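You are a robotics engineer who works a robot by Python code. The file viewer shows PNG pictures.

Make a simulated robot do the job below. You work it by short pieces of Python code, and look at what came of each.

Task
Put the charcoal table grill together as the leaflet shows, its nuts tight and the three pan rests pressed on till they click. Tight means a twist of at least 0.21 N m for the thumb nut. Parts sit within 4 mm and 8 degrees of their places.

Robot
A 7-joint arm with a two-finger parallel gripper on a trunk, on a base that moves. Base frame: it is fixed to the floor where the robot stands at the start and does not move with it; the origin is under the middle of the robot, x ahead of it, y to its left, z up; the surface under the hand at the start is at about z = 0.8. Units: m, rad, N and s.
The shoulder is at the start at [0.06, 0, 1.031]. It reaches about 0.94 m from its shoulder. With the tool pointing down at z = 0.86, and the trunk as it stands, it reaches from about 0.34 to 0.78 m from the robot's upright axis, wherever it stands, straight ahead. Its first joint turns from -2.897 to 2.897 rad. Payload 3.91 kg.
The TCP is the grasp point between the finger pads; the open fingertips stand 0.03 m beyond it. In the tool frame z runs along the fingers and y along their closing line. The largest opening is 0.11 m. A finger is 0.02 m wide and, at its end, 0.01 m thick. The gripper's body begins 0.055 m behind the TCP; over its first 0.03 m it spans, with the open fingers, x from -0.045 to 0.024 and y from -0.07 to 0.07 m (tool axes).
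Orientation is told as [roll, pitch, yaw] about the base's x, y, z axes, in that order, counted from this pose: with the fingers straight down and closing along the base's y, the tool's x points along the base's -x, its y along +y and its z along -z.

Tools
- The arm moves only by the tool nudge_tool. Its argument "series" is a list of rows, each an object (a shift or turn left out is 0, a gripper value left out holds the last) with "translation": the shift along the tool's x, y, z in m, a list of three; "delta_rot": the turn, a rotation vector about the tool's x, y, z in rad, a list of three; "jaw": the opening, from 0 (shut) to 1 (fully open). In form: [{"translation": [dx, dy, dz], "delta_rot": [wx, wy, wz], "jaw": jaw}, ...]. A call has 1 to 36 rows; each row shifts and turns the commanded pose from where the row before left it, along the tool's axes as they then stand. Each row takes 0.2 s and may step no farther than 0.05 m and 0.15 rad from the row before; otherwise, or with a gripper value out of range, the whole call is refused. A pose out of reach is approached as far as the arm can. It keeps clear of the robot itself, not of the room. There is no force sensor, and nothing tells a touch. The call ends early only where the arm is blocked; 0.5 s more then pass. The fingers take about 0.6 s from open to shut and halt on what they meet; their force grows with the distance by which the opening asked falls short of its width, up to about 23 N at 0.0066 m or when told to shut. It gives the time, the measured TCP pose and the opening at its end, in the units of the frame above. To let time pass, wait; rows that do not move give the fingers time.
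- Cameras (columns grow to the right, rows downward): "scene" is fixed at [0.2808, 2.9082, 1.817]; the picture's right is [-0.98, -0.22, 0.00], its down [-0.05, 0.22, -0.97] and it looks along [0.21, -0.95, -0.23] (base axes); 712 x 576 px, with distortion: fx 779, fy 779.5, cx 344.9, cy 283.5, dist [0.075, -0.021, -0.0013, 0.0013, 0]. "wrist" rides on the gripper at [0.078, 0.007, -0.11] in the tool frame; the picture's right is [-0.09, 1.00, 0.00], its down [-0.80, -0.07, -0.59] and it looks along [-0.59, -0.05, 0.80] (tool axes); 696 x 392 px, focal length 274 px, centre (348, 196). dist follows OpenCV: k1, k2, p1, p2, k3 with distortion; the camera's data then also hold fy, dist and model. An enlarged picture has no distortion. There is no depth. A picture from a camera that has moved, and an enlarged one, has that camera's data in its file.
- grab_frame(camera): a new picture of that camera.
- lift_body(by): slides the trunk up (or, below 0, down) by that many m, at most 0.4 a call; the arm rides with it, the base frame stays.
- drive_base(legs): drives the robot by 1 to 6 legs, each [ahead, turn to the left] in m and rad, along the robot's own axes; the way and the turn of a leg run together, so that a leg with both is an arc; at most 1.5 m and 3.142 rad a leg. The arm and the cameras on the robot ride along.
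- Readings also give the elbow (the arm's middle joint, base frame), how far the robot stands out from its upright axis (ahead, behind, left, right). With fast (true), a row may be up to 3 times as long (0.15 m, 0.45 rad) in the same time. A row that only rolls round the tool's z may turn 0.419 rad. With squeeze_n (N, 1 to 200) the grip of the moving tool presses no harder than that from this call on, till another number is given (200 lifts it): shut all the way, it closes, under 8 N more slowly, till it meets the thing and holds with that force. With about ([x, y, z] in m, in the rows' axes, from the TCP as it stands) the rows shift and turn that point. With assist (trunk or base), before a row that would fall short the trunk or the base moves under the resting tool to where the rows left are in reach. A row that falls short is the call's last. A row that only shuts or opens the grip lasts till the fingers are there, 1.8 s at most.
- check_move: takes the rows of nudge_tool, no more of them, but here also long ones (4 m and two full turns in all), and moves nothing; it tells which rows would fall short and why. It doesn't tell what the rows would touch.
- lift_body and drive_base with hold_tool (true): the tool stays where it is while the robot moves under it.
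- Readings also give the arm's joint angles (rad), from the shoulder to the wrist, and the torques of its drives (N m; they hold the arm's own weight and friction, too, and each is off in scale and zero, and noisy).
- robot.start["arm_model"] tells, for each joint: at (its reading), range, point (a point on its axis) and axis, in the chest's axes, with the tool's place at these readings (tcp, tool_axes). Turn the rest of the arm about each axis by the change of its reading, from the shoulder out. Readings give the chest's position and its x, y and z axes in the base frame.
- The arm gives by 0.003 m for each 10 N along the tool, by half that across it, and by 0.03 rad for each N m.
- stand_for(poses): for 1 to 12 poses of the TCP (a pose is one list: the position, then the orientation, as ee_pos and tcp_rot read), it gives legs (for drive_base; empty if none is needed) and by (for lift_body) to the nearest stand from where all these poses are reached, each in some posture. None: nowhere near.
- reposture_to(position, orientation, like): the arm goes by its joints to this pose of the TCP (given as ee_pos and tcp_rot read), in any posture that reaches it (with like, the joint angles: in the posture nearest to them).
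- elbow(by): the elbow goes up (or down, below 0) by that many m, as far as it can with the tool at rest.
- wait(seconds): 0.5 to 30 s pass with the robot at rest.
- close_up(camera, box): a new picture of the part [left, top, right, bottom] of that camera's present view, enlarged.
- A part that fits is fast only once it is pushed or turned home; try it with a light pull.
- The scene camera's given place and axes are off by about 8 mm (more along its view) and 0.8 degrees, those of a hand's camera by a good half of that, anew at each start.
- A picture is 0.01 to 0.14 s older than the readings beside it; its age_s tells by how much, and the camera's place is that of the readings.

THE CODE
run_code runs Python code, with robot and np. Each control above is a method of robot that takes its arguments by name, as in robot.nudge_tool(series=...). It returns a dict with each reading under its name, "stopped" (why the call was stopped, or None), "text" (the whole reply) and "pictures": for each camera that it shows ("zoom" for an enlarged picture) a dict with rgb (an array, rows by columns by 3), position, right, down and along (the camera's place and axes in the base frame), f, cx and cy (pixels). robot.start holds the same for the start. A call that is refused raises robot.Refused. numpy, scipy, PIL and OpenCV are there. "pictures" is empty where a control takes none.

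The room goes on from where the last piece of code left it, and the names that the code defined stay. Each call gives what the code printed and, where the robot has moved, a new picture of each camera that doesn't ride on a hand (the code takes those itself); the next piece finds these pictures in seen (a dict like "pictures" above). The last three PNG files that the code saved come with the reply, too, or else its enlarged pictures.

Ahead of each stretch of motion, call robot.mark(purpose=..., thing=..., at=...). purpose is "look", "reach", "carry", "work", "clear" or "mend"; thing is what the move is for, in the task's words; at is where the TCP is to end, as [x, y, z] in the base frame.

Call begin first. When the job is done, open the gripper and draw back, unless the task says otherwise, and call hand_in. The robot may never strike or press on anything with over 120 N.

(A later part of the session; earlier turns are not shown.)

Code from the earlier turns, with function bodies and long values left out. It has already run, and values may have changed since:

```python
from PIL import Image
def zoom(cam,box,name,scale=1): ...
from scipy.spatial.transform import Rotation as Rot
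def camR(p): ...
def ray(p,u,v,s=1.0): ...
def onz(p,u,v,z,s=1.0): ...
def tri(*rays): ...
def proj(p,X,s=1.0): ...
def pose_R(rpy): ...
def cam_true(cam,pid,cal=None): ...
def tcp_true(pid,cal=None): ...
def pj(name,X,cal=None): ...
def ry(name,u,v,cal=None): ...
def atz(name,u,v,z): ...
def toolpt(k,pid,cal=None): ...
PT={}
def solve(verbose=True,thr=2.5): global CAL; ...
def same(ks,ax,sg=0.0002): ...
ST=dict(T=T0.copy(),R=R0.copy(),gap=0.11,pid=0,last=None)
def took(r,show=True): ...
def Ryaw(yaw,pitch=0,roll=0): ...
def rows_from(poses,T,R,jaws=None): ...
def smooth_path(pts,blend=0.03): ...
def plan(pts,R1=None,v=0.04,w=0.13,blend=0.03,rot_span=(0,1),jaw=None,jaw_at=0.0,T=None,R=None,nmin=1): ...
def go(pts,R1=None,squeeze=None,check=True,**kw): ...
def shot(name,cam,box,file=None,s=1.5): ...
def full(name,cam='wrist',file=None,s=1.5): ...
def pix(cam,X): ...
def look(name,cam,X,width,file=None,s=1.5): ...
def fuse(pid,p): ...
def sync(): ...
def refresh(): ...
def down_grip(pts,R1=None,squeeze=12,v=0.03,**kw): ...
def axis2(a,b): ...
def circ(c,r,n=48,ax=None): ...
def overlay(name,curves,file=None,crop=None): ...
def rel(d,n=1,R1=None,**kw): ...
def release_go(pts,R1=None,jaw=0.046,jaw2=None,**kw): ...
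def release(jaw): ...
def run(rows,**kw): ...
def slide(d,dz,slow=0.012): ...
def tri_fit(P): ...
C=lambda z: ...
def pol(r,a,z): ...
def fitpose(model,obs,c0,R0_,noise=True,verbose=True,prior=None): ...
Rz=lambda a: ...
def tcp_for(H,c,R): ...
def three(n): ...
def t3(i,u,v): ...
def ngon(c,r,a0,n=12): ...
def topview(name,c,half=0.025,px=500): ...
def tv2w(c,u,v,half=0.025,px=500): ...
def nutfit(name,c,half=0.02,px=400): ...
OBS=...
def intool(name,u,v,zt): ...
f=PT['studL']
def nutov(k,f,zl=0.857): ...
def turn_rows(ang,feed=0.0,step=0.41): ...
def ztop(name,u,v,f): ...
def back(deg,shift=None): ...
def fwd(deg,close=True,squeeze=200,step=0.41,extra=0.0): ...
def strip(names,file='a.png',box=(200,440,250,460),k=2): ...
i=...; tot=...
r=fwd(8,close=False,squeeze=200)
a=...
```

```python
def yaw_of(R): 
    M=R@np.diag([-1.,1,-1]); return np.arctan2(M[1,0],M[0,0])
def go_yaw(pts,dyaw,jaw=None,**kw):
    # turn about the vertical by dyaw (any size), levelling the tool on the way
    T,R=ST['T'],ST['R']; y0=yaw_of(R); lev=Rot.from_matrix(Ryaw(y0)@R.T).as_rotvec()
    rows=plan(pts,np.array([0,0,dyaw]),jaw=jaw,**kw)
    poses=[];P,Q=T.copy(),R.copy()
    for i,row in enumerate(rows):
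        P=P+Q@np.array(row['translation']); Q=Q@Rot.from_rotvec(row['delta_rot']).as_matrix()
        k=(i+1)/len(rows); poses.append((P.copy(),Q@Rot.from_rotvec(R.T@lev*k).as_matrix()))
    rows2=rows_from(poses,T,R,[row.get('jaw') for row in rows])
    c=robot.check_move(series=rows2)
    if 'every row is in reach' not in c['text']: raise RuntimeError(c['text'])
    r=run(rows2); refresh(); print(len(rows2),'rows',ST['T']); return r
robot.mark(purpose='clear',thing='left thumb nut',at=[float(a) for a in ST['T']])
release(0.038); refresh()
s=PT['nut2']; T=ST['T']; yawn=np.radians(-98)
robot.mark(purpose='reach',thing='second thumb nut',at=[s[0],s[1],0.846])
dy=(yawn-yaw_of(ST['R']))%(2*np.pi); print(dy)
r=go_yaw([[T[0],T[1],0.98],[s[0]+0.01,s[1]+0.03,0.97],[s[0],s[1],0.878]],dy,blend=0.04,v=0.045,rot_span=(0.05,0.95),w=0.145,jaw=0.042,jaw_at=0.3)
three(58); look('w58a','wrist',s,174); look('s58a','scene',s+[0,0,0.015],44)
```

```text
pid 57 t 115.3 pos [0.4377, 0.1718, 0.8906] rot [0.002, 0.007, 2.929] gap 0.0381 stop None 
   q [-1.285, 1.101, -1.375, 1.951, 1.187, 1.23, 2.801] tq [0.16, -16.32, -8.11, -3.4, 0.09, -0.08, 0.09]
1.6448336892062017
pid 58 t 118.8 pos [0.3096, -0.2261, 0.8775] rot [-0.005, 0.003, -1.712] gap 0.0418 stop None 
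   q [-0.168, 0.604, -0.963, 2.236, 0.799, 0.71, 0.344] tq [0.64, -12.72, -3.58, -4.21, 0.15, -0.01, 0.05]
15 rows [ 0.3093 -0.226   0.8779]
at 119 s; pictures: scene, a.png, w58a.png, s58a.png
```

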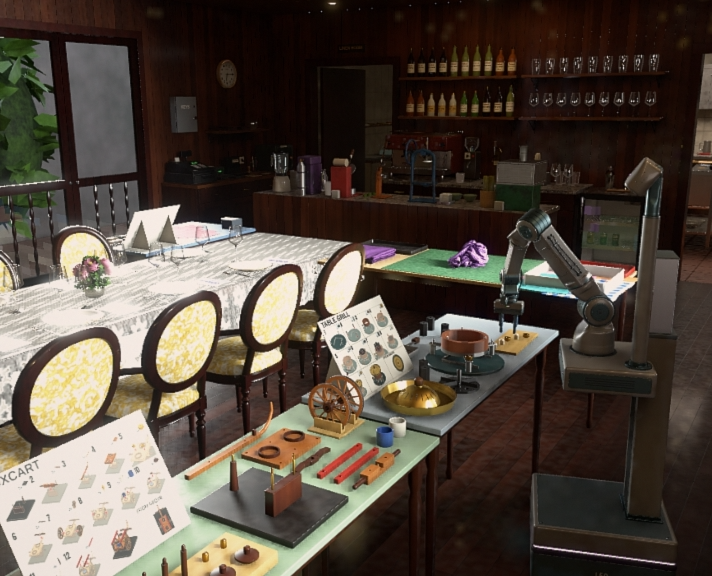

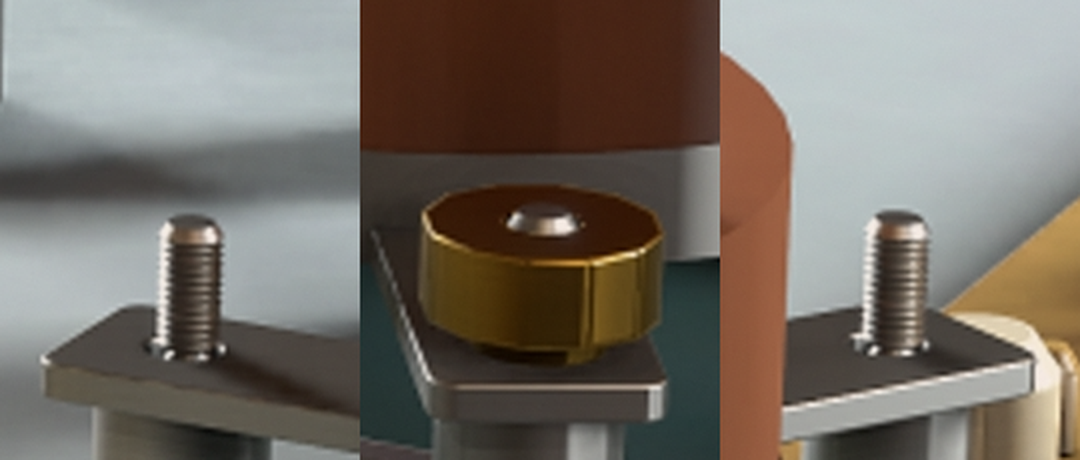

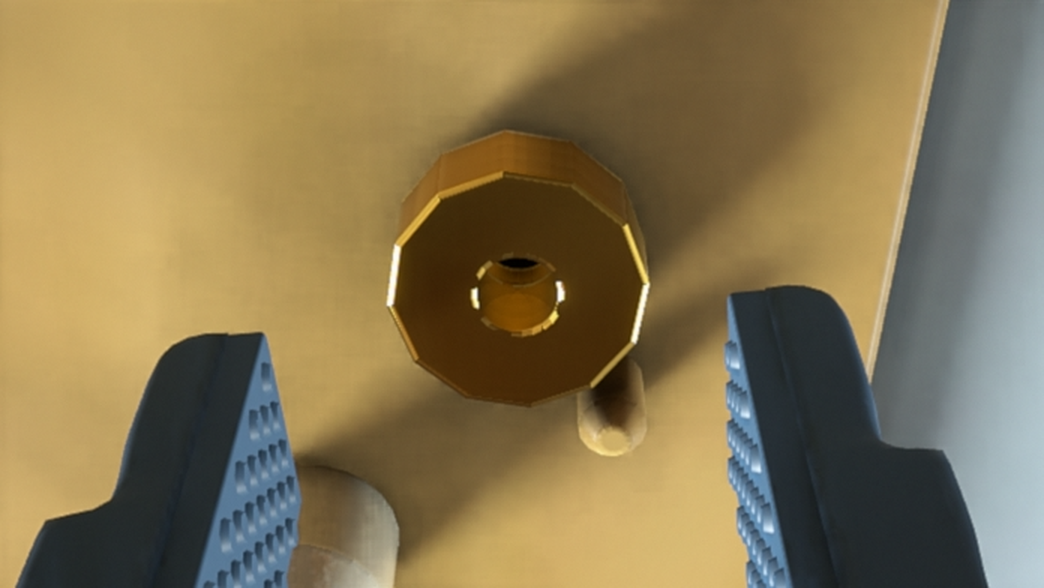

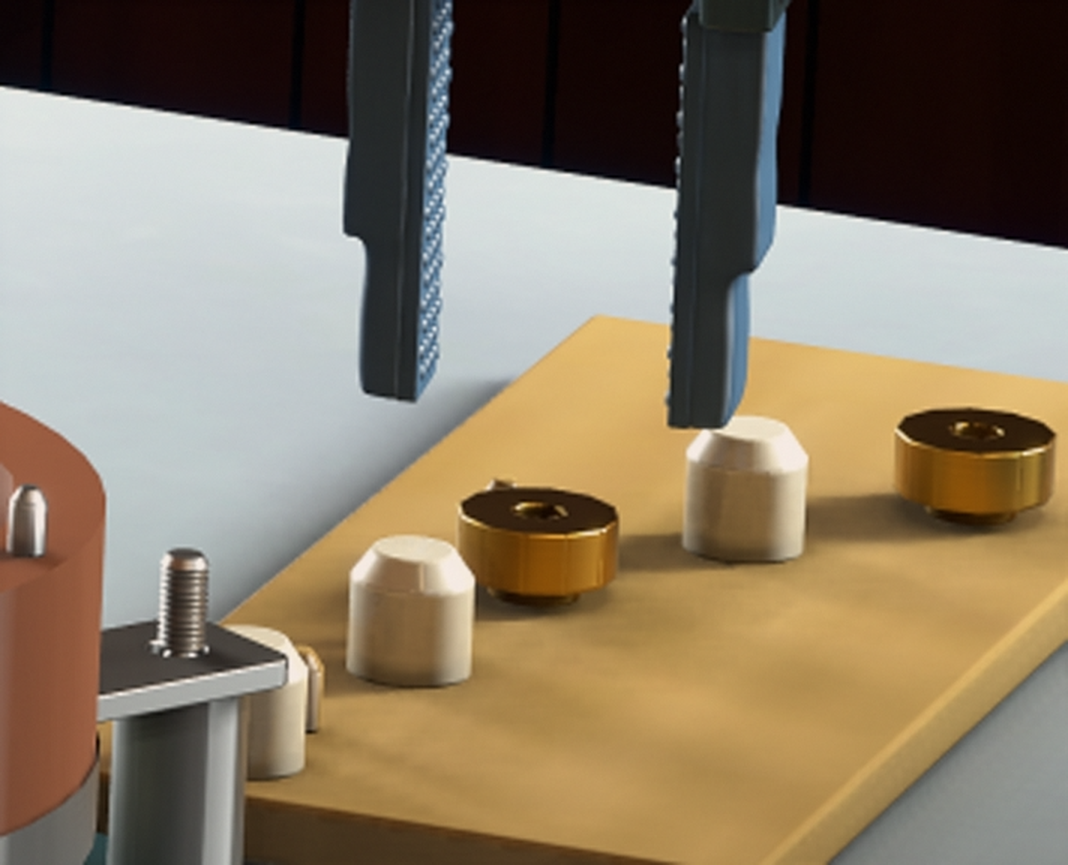

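```python
OBS+=[('w58a','nut2',517,294,2),('s58a','nut2',539,510,2),('w58a','fLn',263,333,3),('w58a','fRn',728,294,3),('s58a','nut1',976,430,2)]
sd=solve(); sync(); s=PT['nut2']; print(s,ST['T'])
r=down_grip([[s[0],s[1],0.845]],Ryaw(yawn),nmin=4,v=0.02,squeeze=200); print(ST['T'])
look('w59a','wrist',s,150)
zt=ST['T'][2]-s[2]
if 0.024<r['finger_gap']<0.029:
    f=PT['studF']; T=ST['T']
    robot.mark(purpose='carry',thing='second thumb nut to the far stud',at=[f[0],f[1],0.896])
    r=go_yaw([[T[0],T[1],0.975],[f[0],f[1],0.975],[f[0],f[1],f[2]+0.005+0.0157+zt]],2.1-yawn,blend=0.035,v=0.045,rot_span=(0.04,0.97),w=0.148)
    look('w60a','wrist',f+[0,0,-0.008],174); look('s60a','scene',f+[0,0,0.005],36)
```

```text
scene [ 0.0009 -0.0087 -0.0119 -0.0089 -0.0042  0.002 ] sd [0.0031 0.0032 0.0033 0.001  0.001  0.001 ]
wrist [0.0031 0.0026 0.0041 0.0024 0.0049 0.0072] sd [0.0002 0.0002 0.0003 0.0014 0.001  0.0009]
rms 0.5857611798275343
[ 0.3105 -0.2255  0.8267] [ 0.3095 -0.2261  0.8779]
pid 59 t 120.5 pos [0.3119, -0.2259, 0.8441] rot [0.006, -0.002, -1.705] gap 0.0259 stop None 
   q [-0.091, 0.653, -0.857, 2.25, 0.902, 0.628, 0.26] tq [0.28, -13.74, -3.77, -3.27, 0.09, 0.04, 0.06]
[ 0.3114 -0.2251  0.8441]
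pid 60 t 127.0 pos [0.5885, 0.0008, 0.9114] rot [0.005, 0.001, 2.101] gap 0.0259 stop None 
   q [-0.084, 0.735, -0.124, 1.461, 0.099, 0.956, -2.168] tq [0.37, -21.48, -0.99, -7.43, 0.06, -0.02, 0.08]
30 rows [0.5883 0.0018 0.9112]
at 127 s; pictures: scene, w59a.png, w60a.png, s60a.png
```

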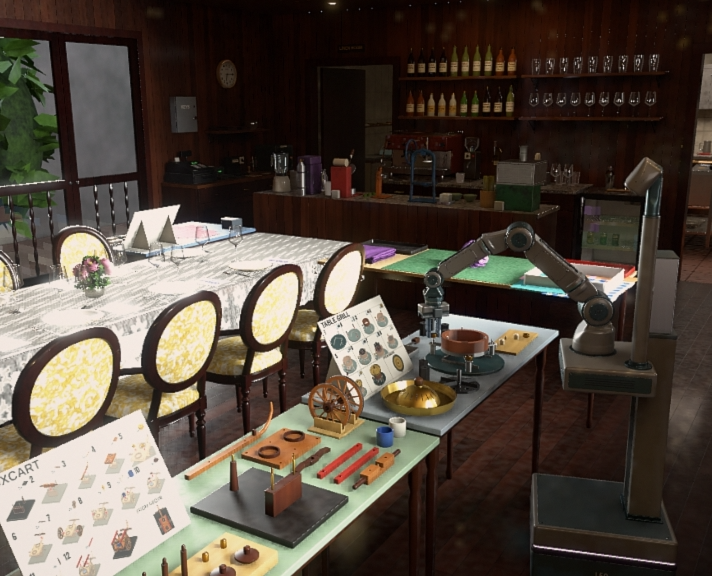

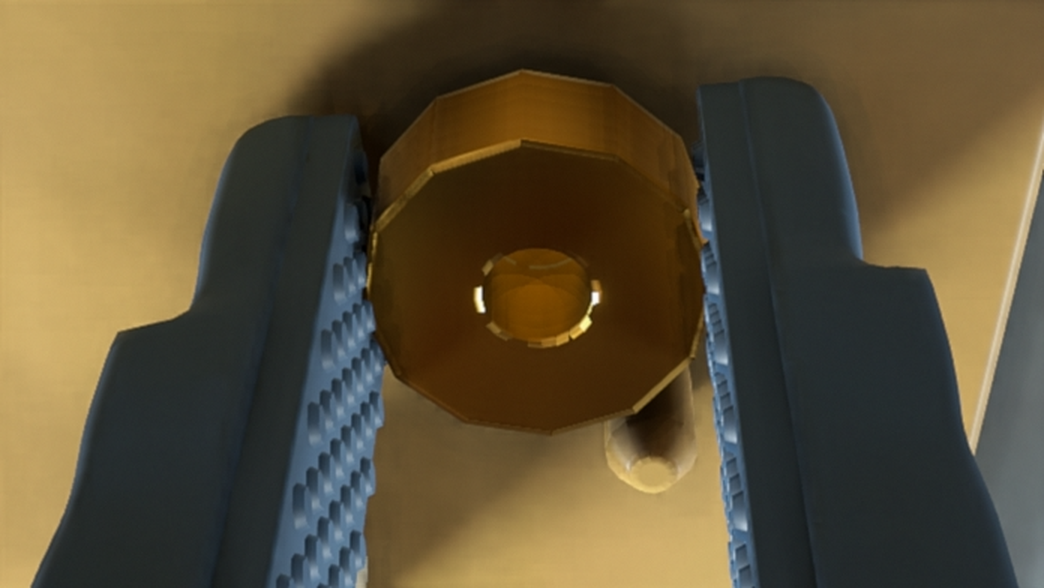

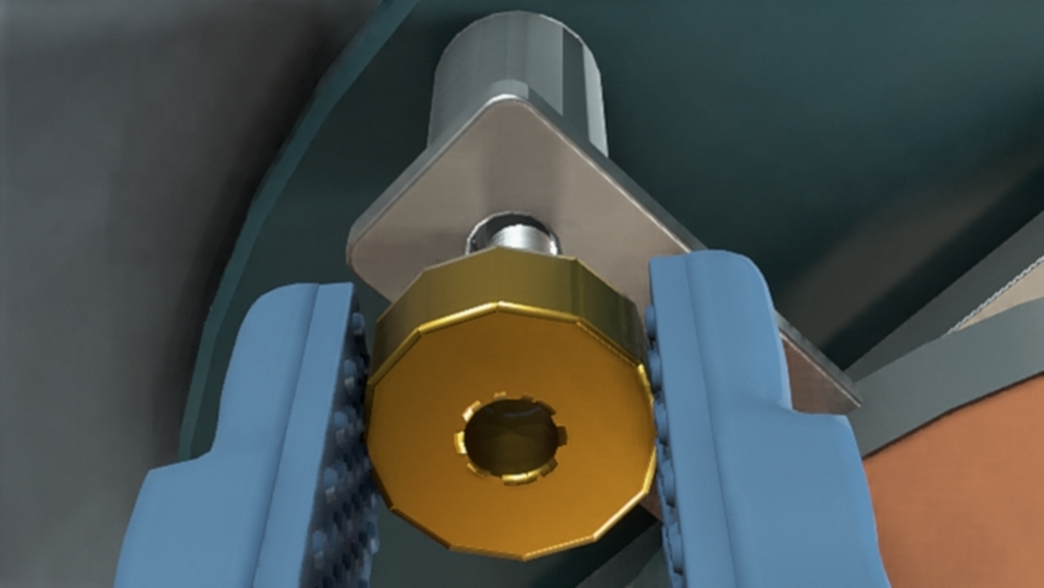

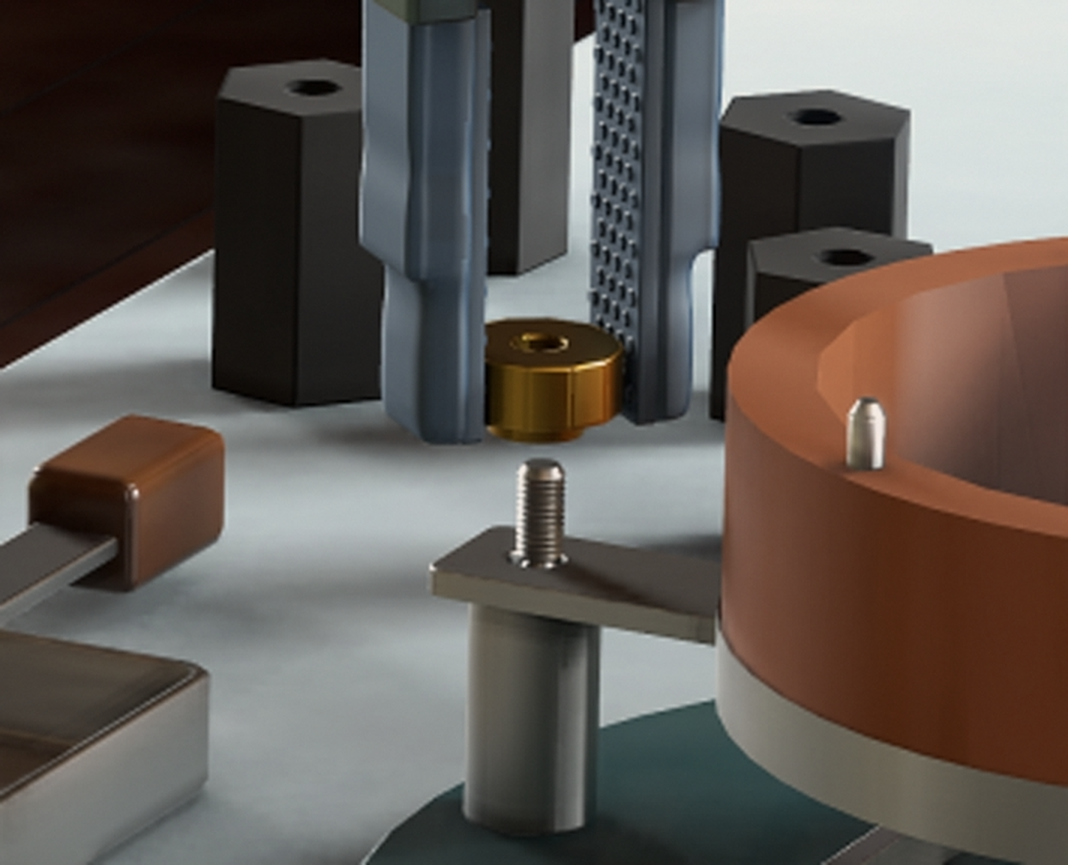

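```python
n,e1=tri(ry('w60a',511,438),ry('s60a',544,343)); h,e2=tri(ry('w60a',515,255),ry('s60a',539,559))
print(n,e1,h,e2,f,intool('w60a',511,438,zt))
n2=ST['T']+ST['R']@intool('w60a',511,438,zt); h2=atz('w60a',515,255,0.857); print(n2,h2,h2-n2,h-n)
print(ztop('s60a',544,343,n2),ztop('s60a',541,464,f))
```

```text
[0.5874 0.0023 0.8935] [0.00044214712417524343, 0.00044214712417518483] [0.587  0.003  0.8563] [0.00021194779659128917, 0.00021194779659126196] [0.5868 0.0026 0.8728] [-0.0005  0.      0.0174]
[0.5879 0.0022 0.8938] [0.5874 0.0027 0.857 ] [-0.0005  0.0005 -0.0368] [-0.0004  0.0007 -0.0372]
[0.587  0.0021 0.8935] [0.5869 0.0026 0.8727]
at 127 s; pictures: none, as the robot has not moved
```

```python
def nut_on(d,dz):
    T=ST['T']; d=np.r_[d[:2],0]; P=[T+d+[0,0,-z] for z in(0.002,0.005,0.008,0.013,dz)]
    r=run(rows_from([(p,ST['R']) for p in P],T,ST['R'])); refresh(); print(ST['T']); return r
r=nut_on([-0.0003,0.0005],0.018)
look('w61a','wrist',f+[0,0,0.0],174); look('s61a','scene',f+[0,0,0.005],36)
```

```text
pid 61 t 128.3 pos [0.5872, 0.0019, 0.893] rot [0.003, 0.001, 2.101] gap 0.0257 stop None 
   q [-0.082, 0.756, -0.119, 1.477, 0.099, 0.918, -2.168] tq [0.86, -19.01, -0.5, -6.07, -0.06, 0.16, 0.11]
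[0.5875 0.0017 0.8937]
at 128 s; pictures: scene, w61a.png, s61a.png
```

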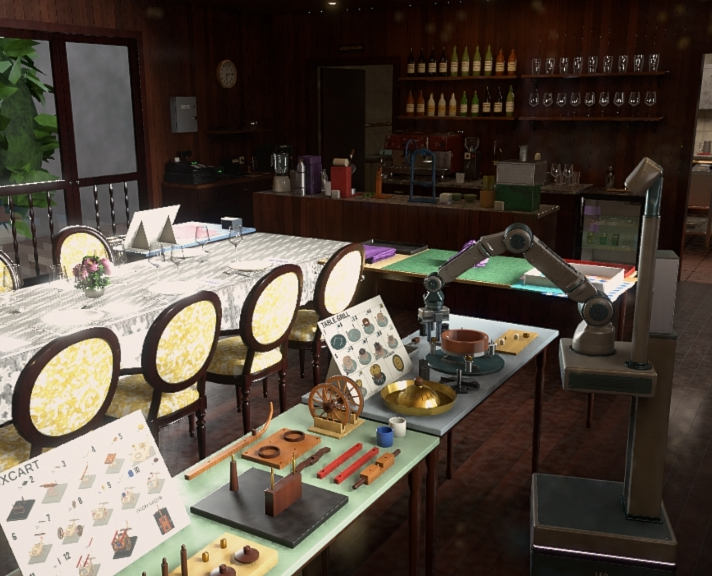

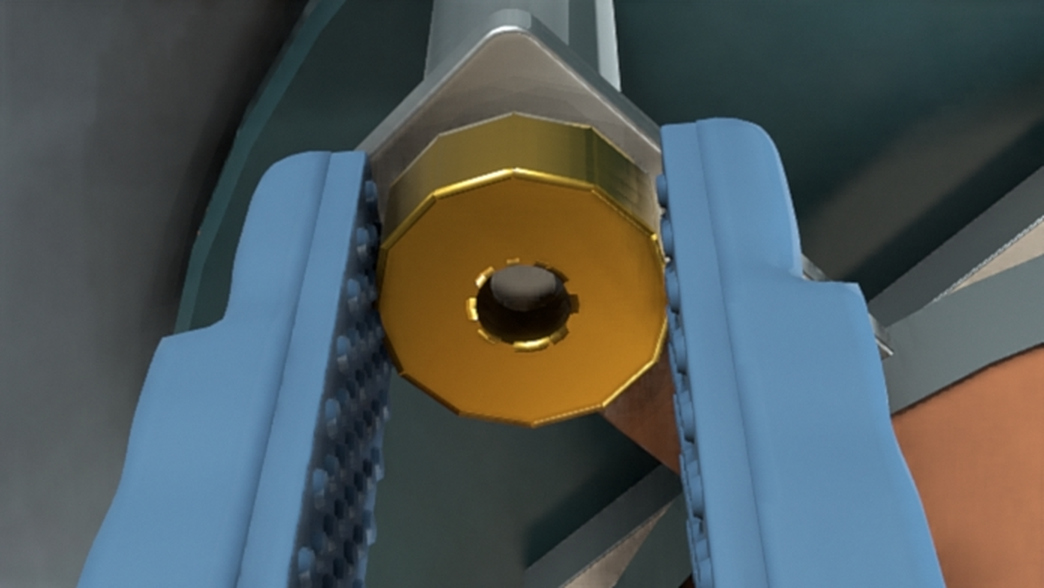

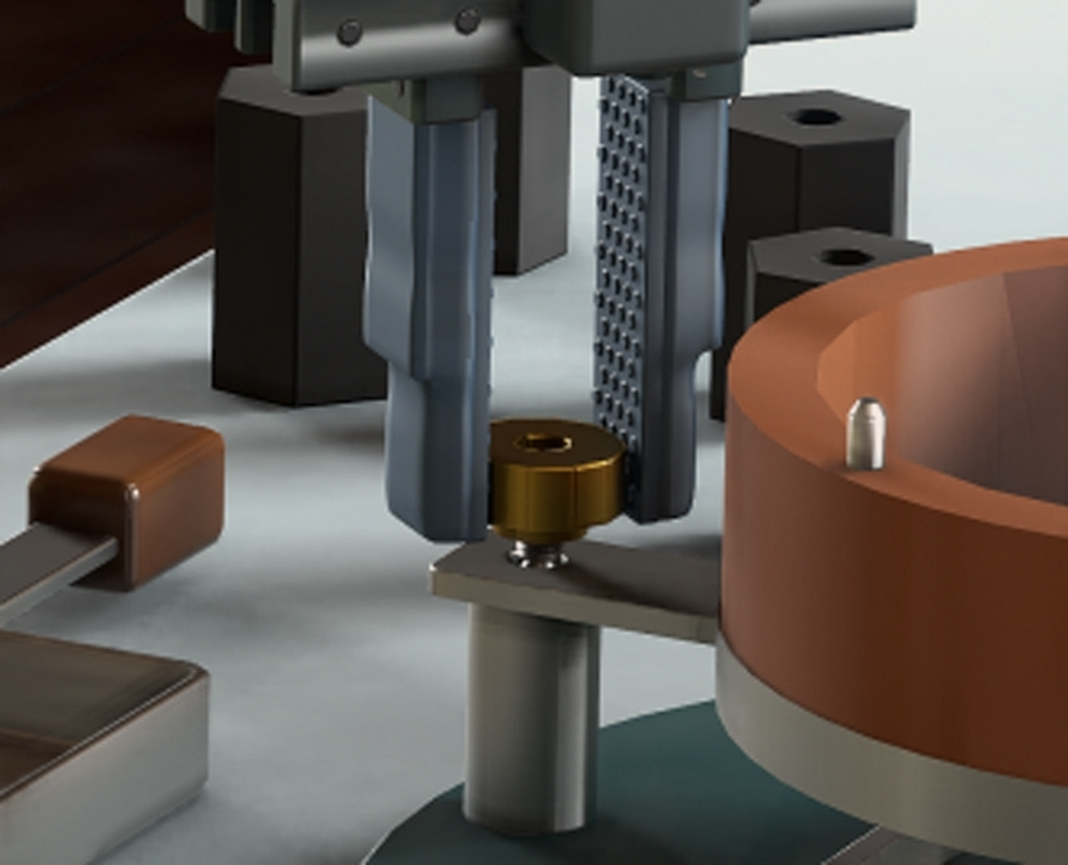

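```python
robot.mark(purpose='work',thing='screw the far thumb nut down',at=[f[0],f[1],0.890])
print(robot.check_move(series=turn_rows(np.radians(285),0.001))['text'])
r=fwd(285,close=False); tot=285
names=[]
for i in range(3):
    rb=back(315,shift=[0,0,0.0013] if i==0 else None); print('  back',ST['T'],rb['joint angles'][6],rb['joint torques'][6],rb['stopped'])
    look('sb%d'%i,'scene',f+[0,0,0.005],36,file='tmp.png'); names.append('sb%d'%i)
    r=fwd(315); tot+=315
    if r['joint torques'][6]>0.25 or r['stopped']: break
print(tot)
look('sb9','scene',f+[0,0,0.005],36,file='tmp.png'); strip(names+['sb9'],k=1.7)
look('wb9','wrist',f+[0,0,0.0],174)
```

```text
every row is in reach
pid 62 t 131.4 T [0.5883 0.0027 0.8934] rot [-0.006, 0.002, -2.866] gap 0.0254 q7 2.222 tq [2.62, -19.67, -7.45, -3.69, -0.16, -0.3, 0.12] None
  back [0.5874 0.0019 0.8921] -2.634 0.03 None
pid 64 t 139.1 T [0.5876 0.0026 0.8903] rot [-0.005, 0.001, -2.873] gap 0.0254 q7 2.224 tq [2.37, -20.76, -8.46, -3.4, -0.37, -0.11, 0.02] None
  back [0.5878 0.0012 0.8907] -2.653 0.11 None
pid 66 t 147.0 T [0.588  0.0036 0.8897] rot [-0.007, -0.003, -2.877] gap 0.0251 q7 2.236 tq [1.83, -20.91, -8.33, -4.43, 0.04, -0.29, 0.04] None
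  back [0.5882 0.0013 0.8898] -2.637 0.04 None
pid 68 t 154.9 T [0.5875 0.0026 0.8884] rot [-0.006, -0.004, -2.872] gap 0.025 q7 2.227 tq [2.15, -21.02, -8.35, -4.53, -0.01, -0.28, 0.15] None
1230
at 155 s; pictures: scene, tmp.png, a.png, wb9.png
```

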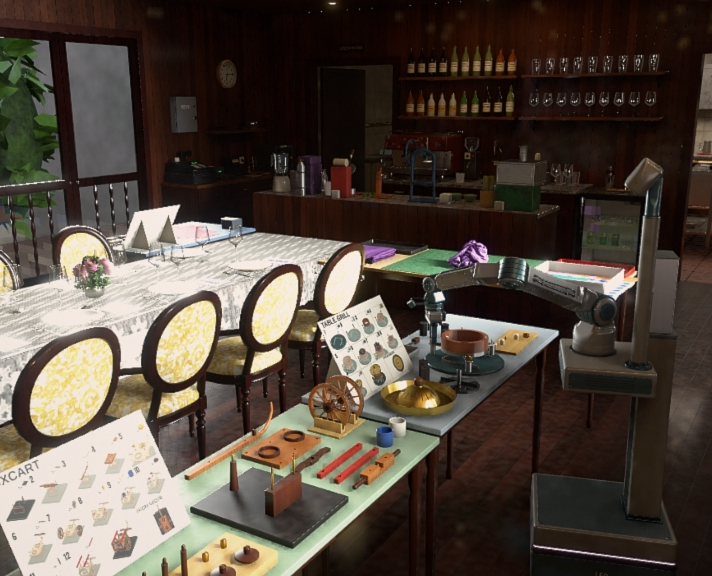

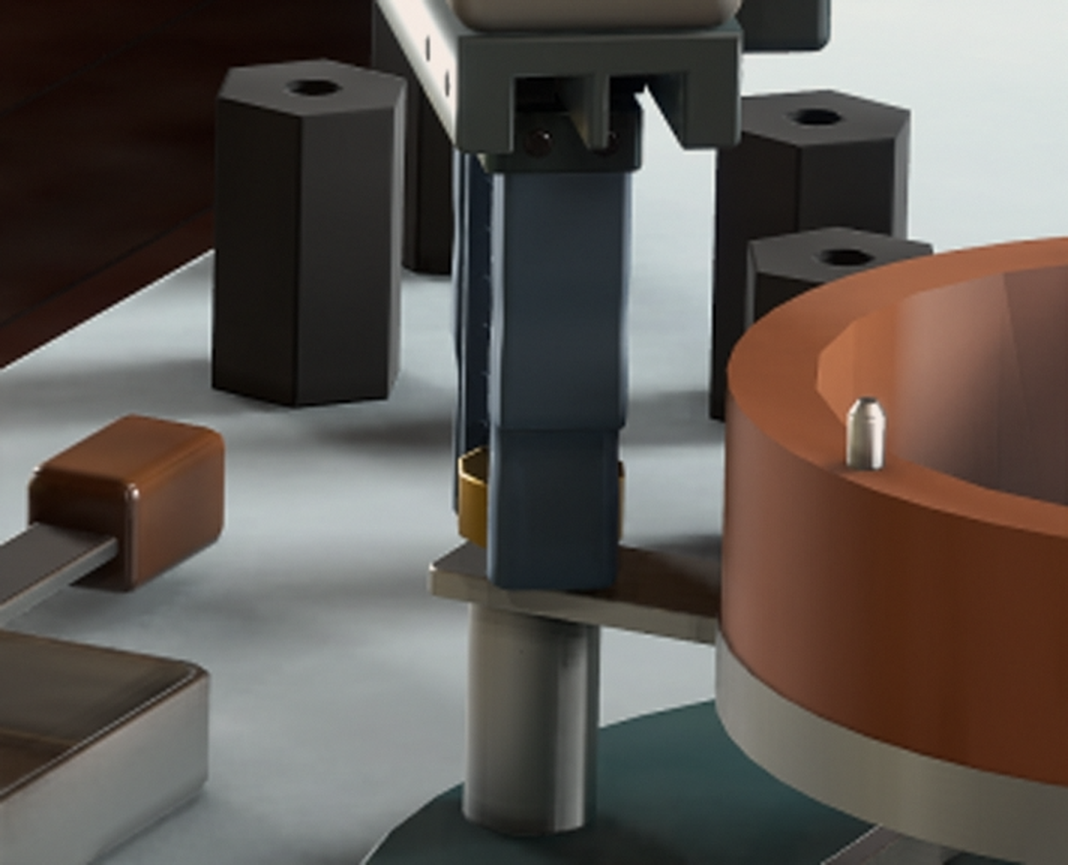

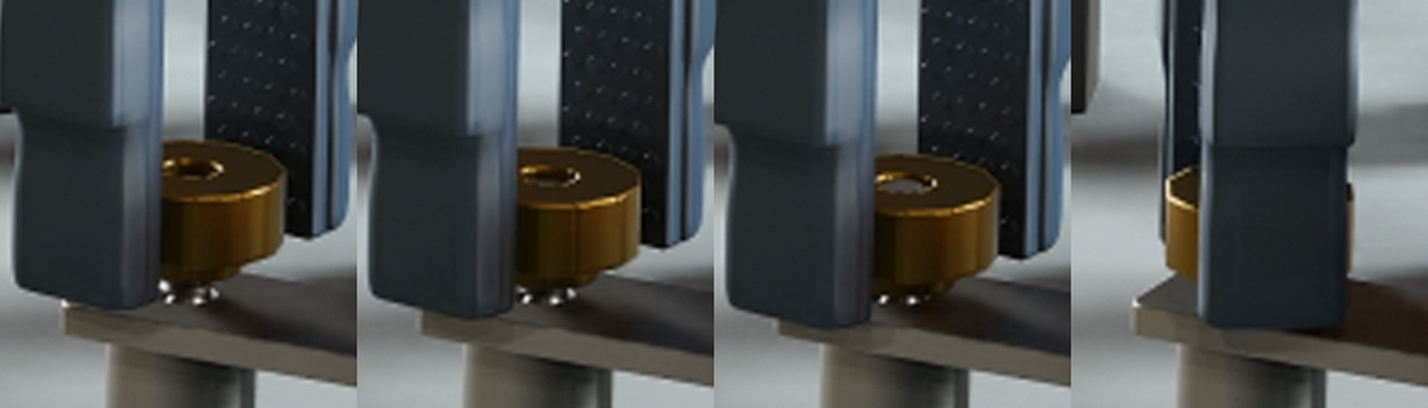

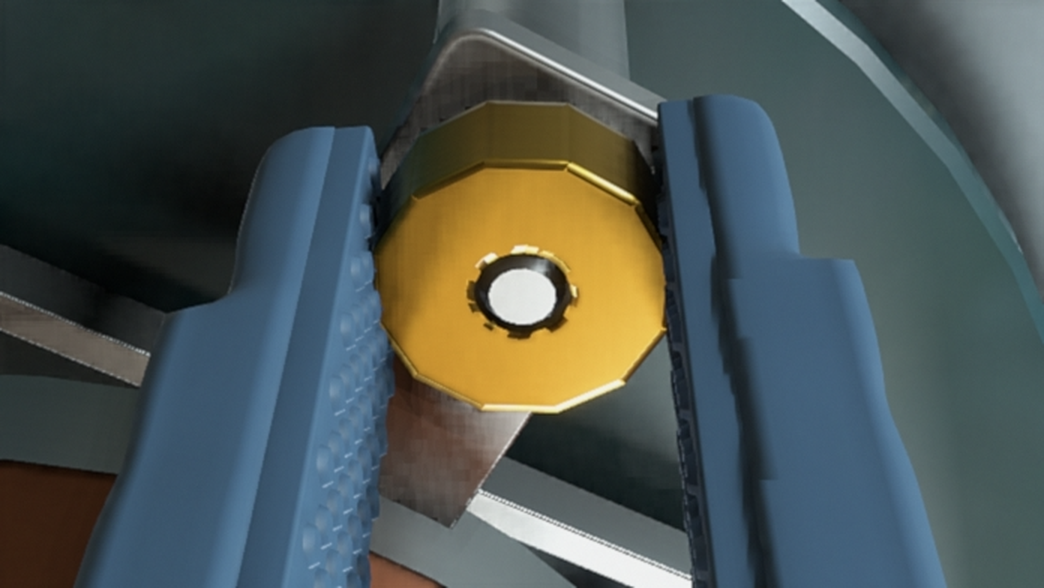

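```python
rb=back(315,shift=[0,0,0.002]); print('  back',ST['T'],rb['joint angles'][6],rb['joint torques'][6])
def tighten(first,limit):
    r=fwd(first); tot=first; g0=r['finger_gap']; names=[]
    while tot+14<=limit:
        r=fwd(14,close=False); tot+=14
        n='wq%d'%len(names); look(n,'wrist',f+[0,0,0.0],174,file='tmp.png'); names.append(n)
        if r['joint torques'][6]>0.27 and r['finger_gap']>g0+0.0006: break
    print('turned',tot); strip(names[-3:],box=(20,310,190,510),k=1.3)
tighten(215,345)
```

```text
back [0.587  0.0017 0.8894] -2.644 0.06
pid 70 t 161.8 T [0.5866 0.0033 0.8886] rot [0.0, 0.005, -1.128] gap 0.0254 q7 0.611 tq [1.78, -22.22, -7.94, -7.64, 0.2, -1.07, 0.22] None
pid 71 t 162.5 T [0.5872 0.0028 0.8888] rot [-0.001, 0.006, -1.362] gap 0.0255 q7 0.827 tq [1.73, -21.93, -7.74, -6.37, 0.31, -0.35, 0.44] None
pid 72 t 163.2 T [0.5861 0.0012 0.8891] rot [-0.002, 0.004, -1.607] gap 0.0268 q7 1.044 tq [0.84, -22.64, -8.1, -6.75, 0.49, -0.55, 0.3] None
turned 243
at 163 s; pictures: scene, tmp.png, a.png
```

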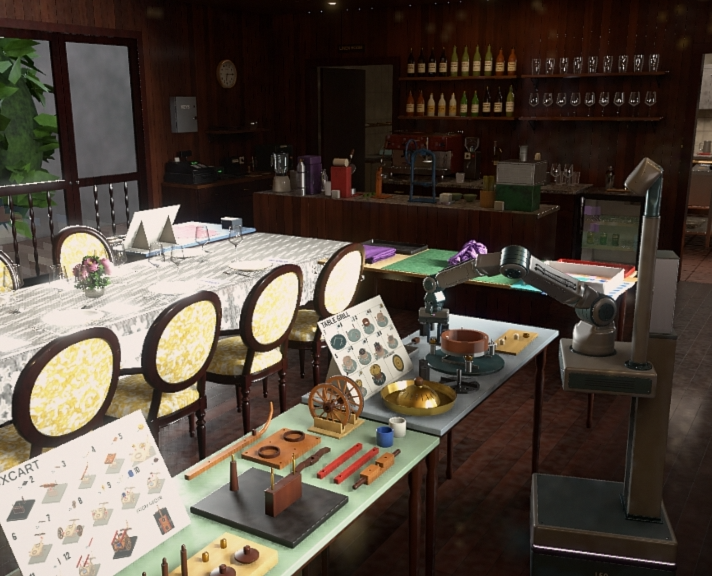

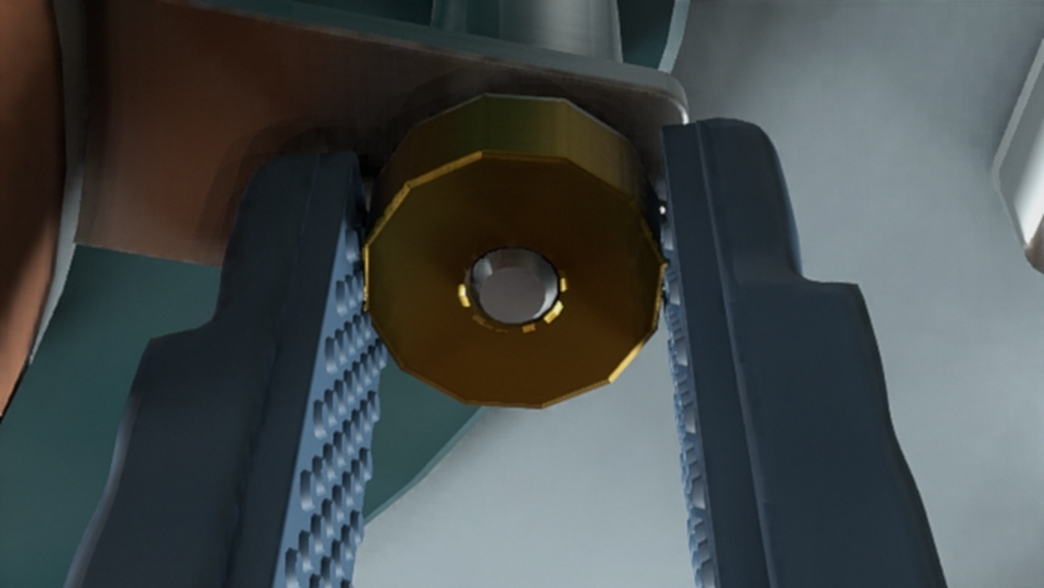

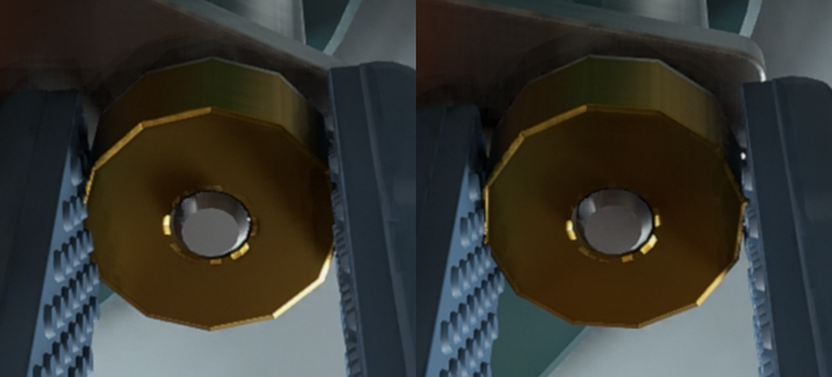

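```python
robot.mark(purpose='clear',thing='far thumb nut',at=[float(a) for a in ST['T']])
release(0.038); refresh()
s=PT['nut1']; T=ST['T']; yawn=np.radians(-11)
robot.mark(purpose='reach',thing='third thumb nut',at=[s[0],s[1],0.846])
dy=(yawn-yaw_of(ST['R'])); print(dy)
r=go_yaw([[T[0],T[1],0.98],[s[0]+0.03,s[1]+0.025,0.96],[s[0],s[1],0.878]],dy,blend=0.04,v=0.045,rot_span=(0.08,0.95),w=0.145,jaw=0.042,jaw_at=0.3)
three(74); look('w74a','wrist',s,174); look('s74a','scene',s+[0,0,0.015],44)
```

```text
pid 73 t 163.7 pos [0.588, 0.001, 0.8905] rot [-0.001, 0.0, -1.619] gap 0.0376 stop None 
   q [-0.565, 0.991, -0.965, 1.475, 0.864, 1.136, 1.056] tq [0.25, -20.18, -6.24, -4.73, 0.03, 0.01, 0.06]
1.4270996226148436
pid 74 t 167.2 pos [0.2361, -0.2895, 0.8773] rot [0.004, 0.005, -0.187] gap 0.0417 stop None 
   q [0.239, 0.483, -0.754, 2.265, 0.595, 0.602, -1.255] tq [1.4, -12.69, -1.77, -4.42, -0.03, 0.08, 0.15]
15 rows [ 0.2368 -0.2894  0.8778]
at 167 s; pictures: scene, a.png, w74a.png, s74a.png
```

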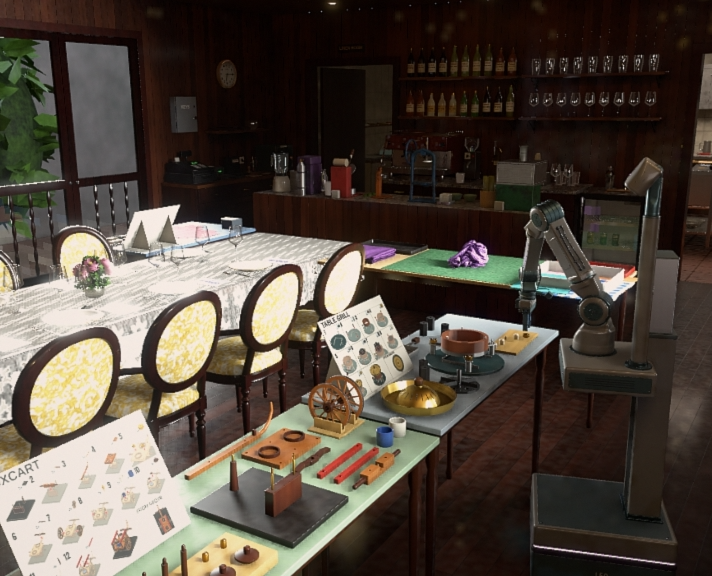

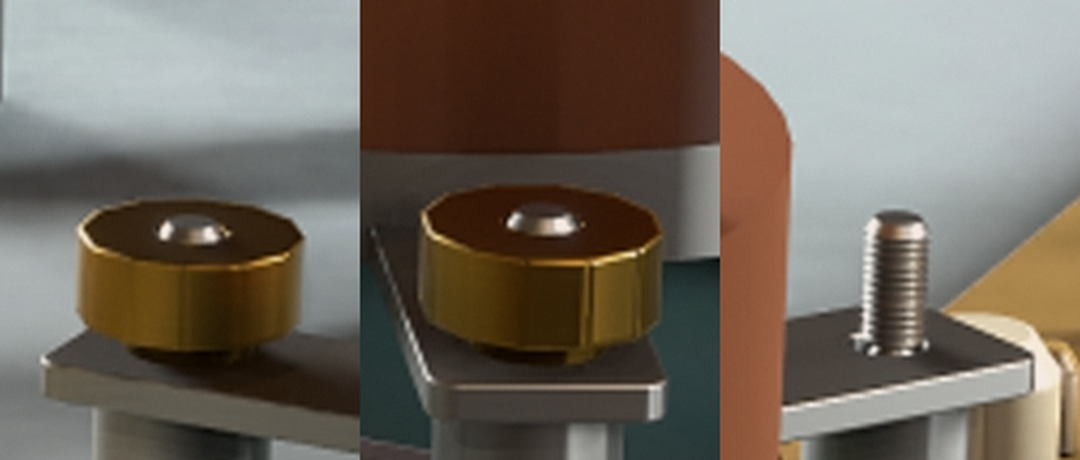

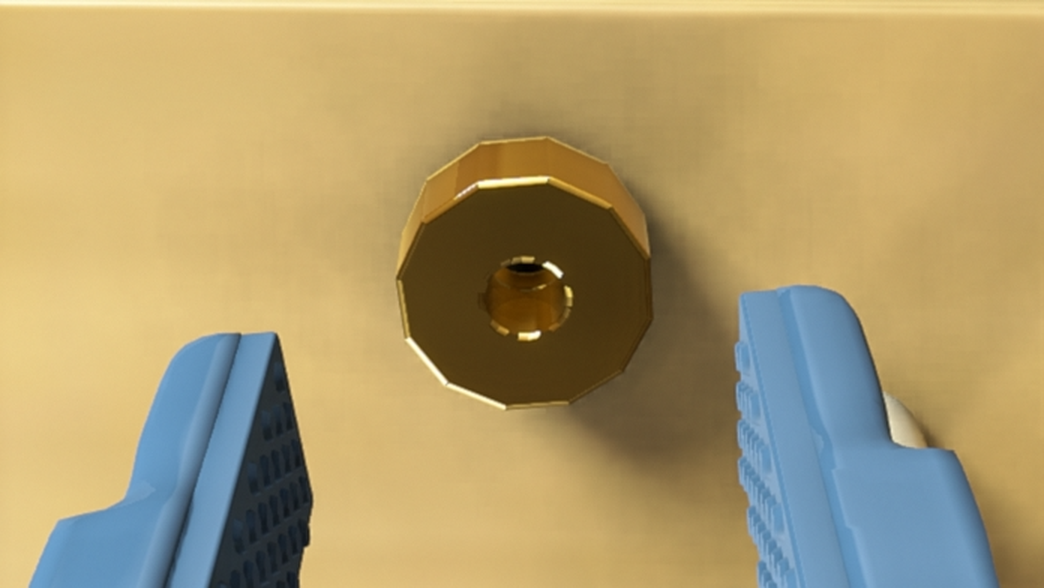

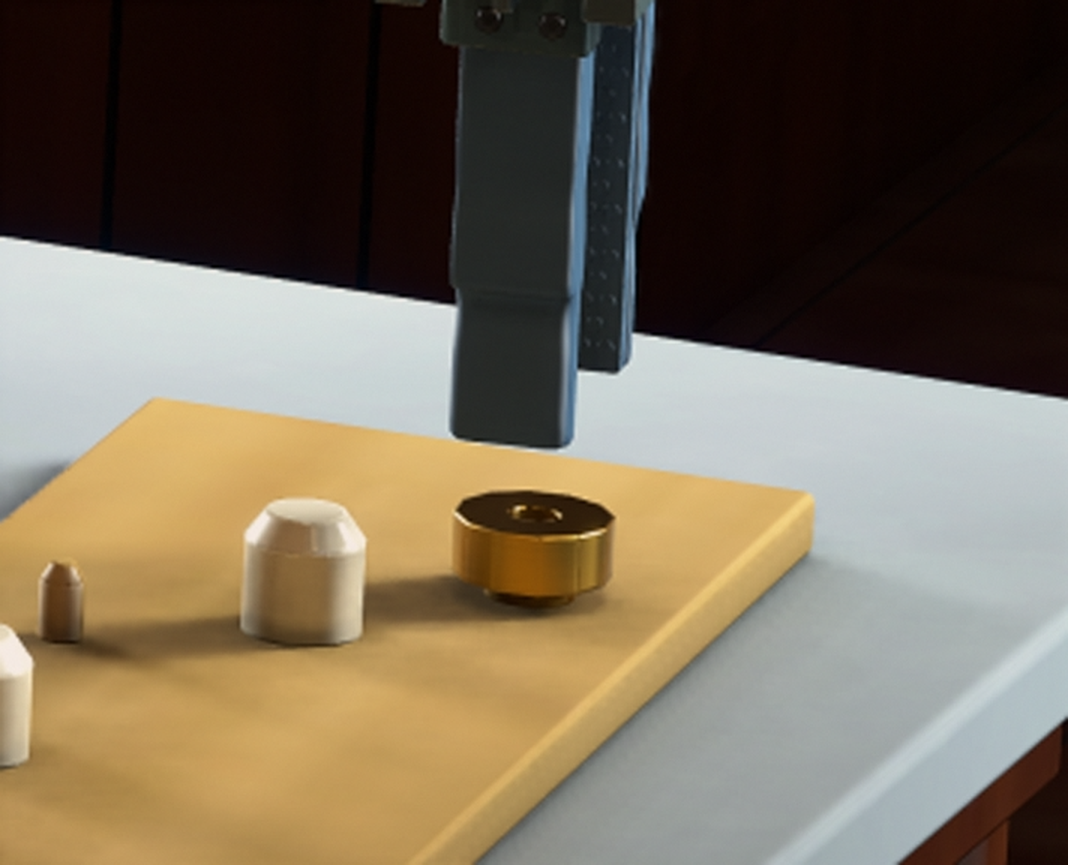

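```python
OBS+=[('w74a','nut1',525,299,2),('s74a','nut1',535,513,2),('w74a','fLn',276,333,3),('w74a','fRn',740,294,3),('s74a','rest1',306,511,2),('s74a','fRon',569,449,3),('s74a','fRof',450,438,3)]
sd=solve(); sync(); s=PT['nut1']; print(s,ST['T'])
r=down_grip([[s[0],s[1],0.846]],Ryaw(yawn),nmin=4,v=0.02,squeeze=200); print(ST['T'])
look('w75a','wrist',s,150)
zt=ST['T'][2]-s[2]
if 0.024<r['finger_gap']<0.029:
    f=PT['studR']; T=ST['T']
    robot.mark(purpose='carry',thing='third thumb nut to the right stud',at=[f[0],f[1],0.896])
    r=go_yaw([[T[0],T[1],0.94],[f[0],f[1],0.94],[f[0],f[1],f[2]+0.005+0.0157+zt]],1.85-yawn,blend=0.03,v=0.045,rot_span=(0.06,0.97),w=0.148)
    look('w76a','wrist',f+[0,0,-0.008],174); look('s76a','scene',f+[0,0,0.005],36)
```

```text
scene [ 0.001  -0.0095 -0.0124 -0.0088 -0.0042  0.002 ] sd [0.0031 0.0031 0.0033 0.001  0.001  0.0009]
wrist [0.003  0.0026 0.0041 0.0023 0.0049 0.0072] sd [0.0002 0.0002 0.0003 0.0014 0.001  0.0009]
rms 0.588373139423898
[ 0.2362 -0.2887  0.8267] [ 0.2364 -0.2896  0.8777]
pid 75 t 168.8 pos [0.2365, -0.2889, 0.8461] rot [-0.007, 0.001, -0.187] gap 0.026 stop None 
   q [0.314, 0.543, -0.66, 2.283, 0.686, 0.515, -1.33] tq [0.6, -13.51, -2.76, -3.85, 0.02, 0.14, 0.03]
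[ 0.2363 -0.2888  0.8465]
pid 76 t 172.8 pos [0.3668, -0.04, 0.9127] rot [-0.005, 0.001, 1.849] gap 0.026 stop None 
   q [-0.161, 0.288, -0.305, 2.269, 0.154, 0.599, -2.11] tq [-0.04, -11.76, -0.55, -5.51, -0.01, 0.11, 0.06]
18 rows [ 0.367  -0.0408  0.9134]
at 173 s; pictures: scene, w75a.png, w76a.png, s76a.png
```

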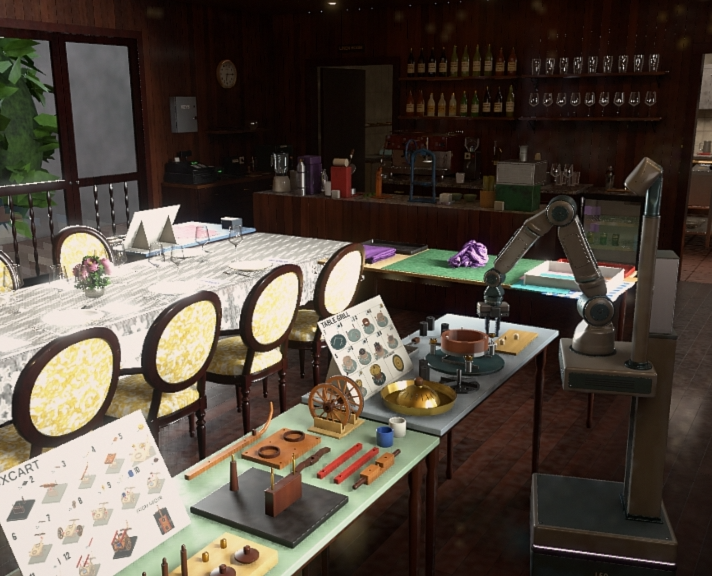

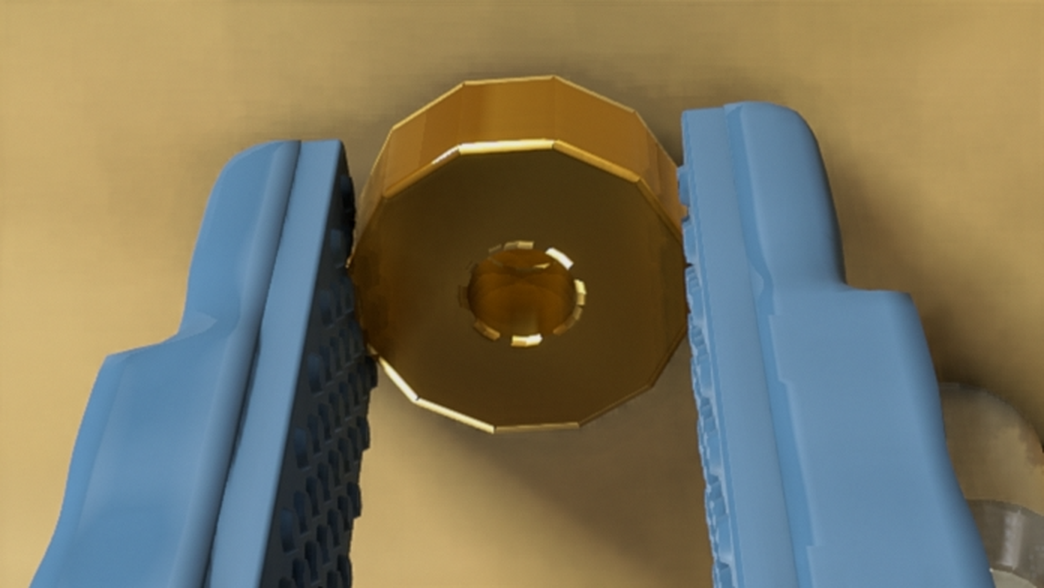

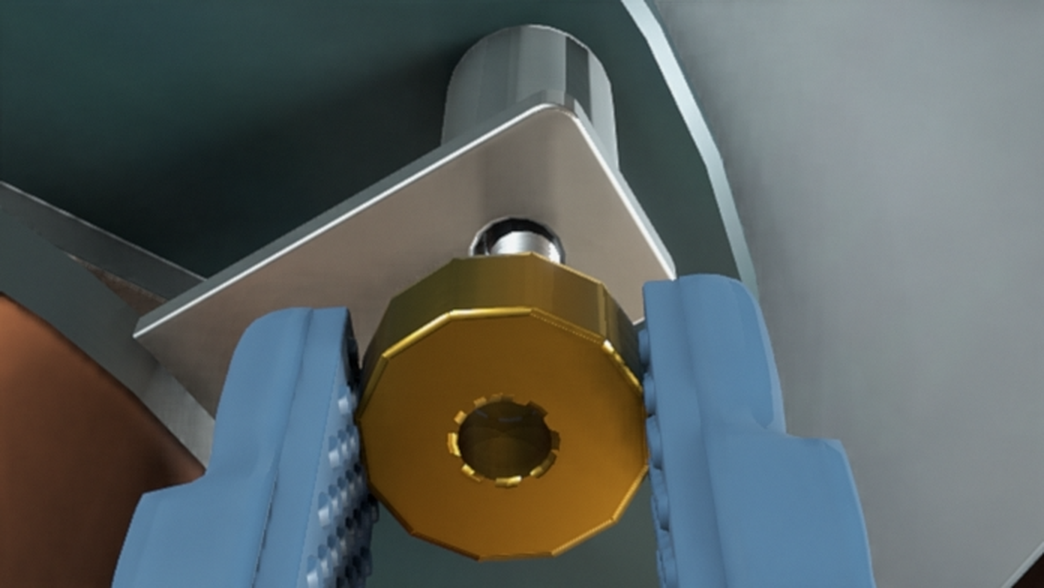

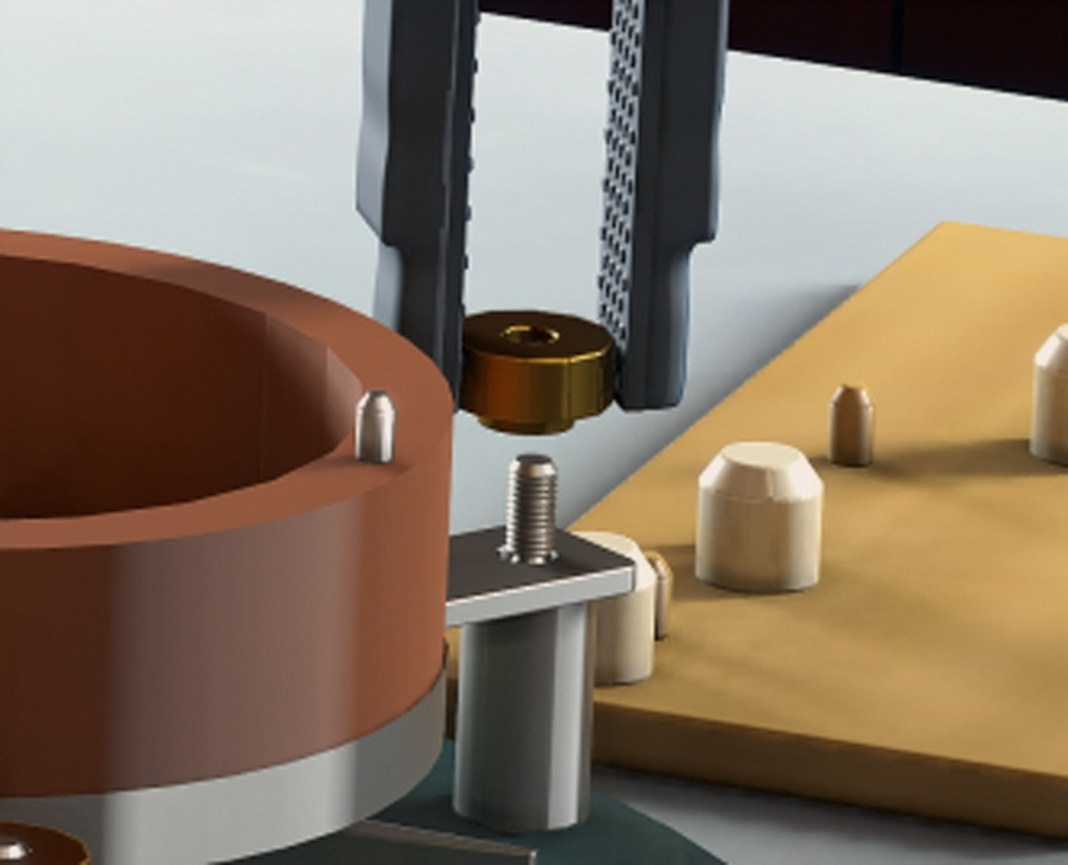

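```python
n,e1=tri(ry('w76a',504,440),ry('s76a',530,335)); h,e2=tri(ry('w76a',520,261),ry('s76a',530,554))
n2=ST['T']+ST['R']@intool('w76a',504,440,zt); h2=atz('w76a',520,261,0.8565); print(n,h,n2,h2,f,h-n,h2-n2)
d=0.9*((h-n)+(h2-n2))/2
print(d,ztop('s76a',530,335,n2))
assert np.linalg.norm(d[:2])<0.0025
r=nut_on(d,ztop('s76a',530,335,n2)[2]-0.8760)
look('w77a','wrist',f+[0,0,0.0],174); look('s77a','scene',f+[0,0,0.005],36)
```

```text
[ 0.3672 -0.0415  0.8943] [ 0.3657 -0.0407  0.8567] [ 0.3672 -0.0411  0.8936] [ 0.3659 -0.0406  0.8565] [ 0.3657 -0.041   0.8727] [-0.0015  0.0009 -0.0375] [-0.0013  0.0006 -0.0371]
[-0.0012  0.0006 -0.0336] [ 0.3671 -0.0411  0.8944]
pid 77 t 174.1 pos [0.365, -0.0409, 0.8962] rot [-0.005, 0.0, 1.849] gap 0.0251 stop None 
   q [-0.143, 0.326, -0.286, 2.285, 0.178, 0.546, -2.131] tq [0.75, -10.13, -0.37, -3.68, 0.15, 0.0, -0.02]
[ 0.3647 -0.0402  0.8963]
at 174 s; pictures: scene, w77a.png, s77a.png
```

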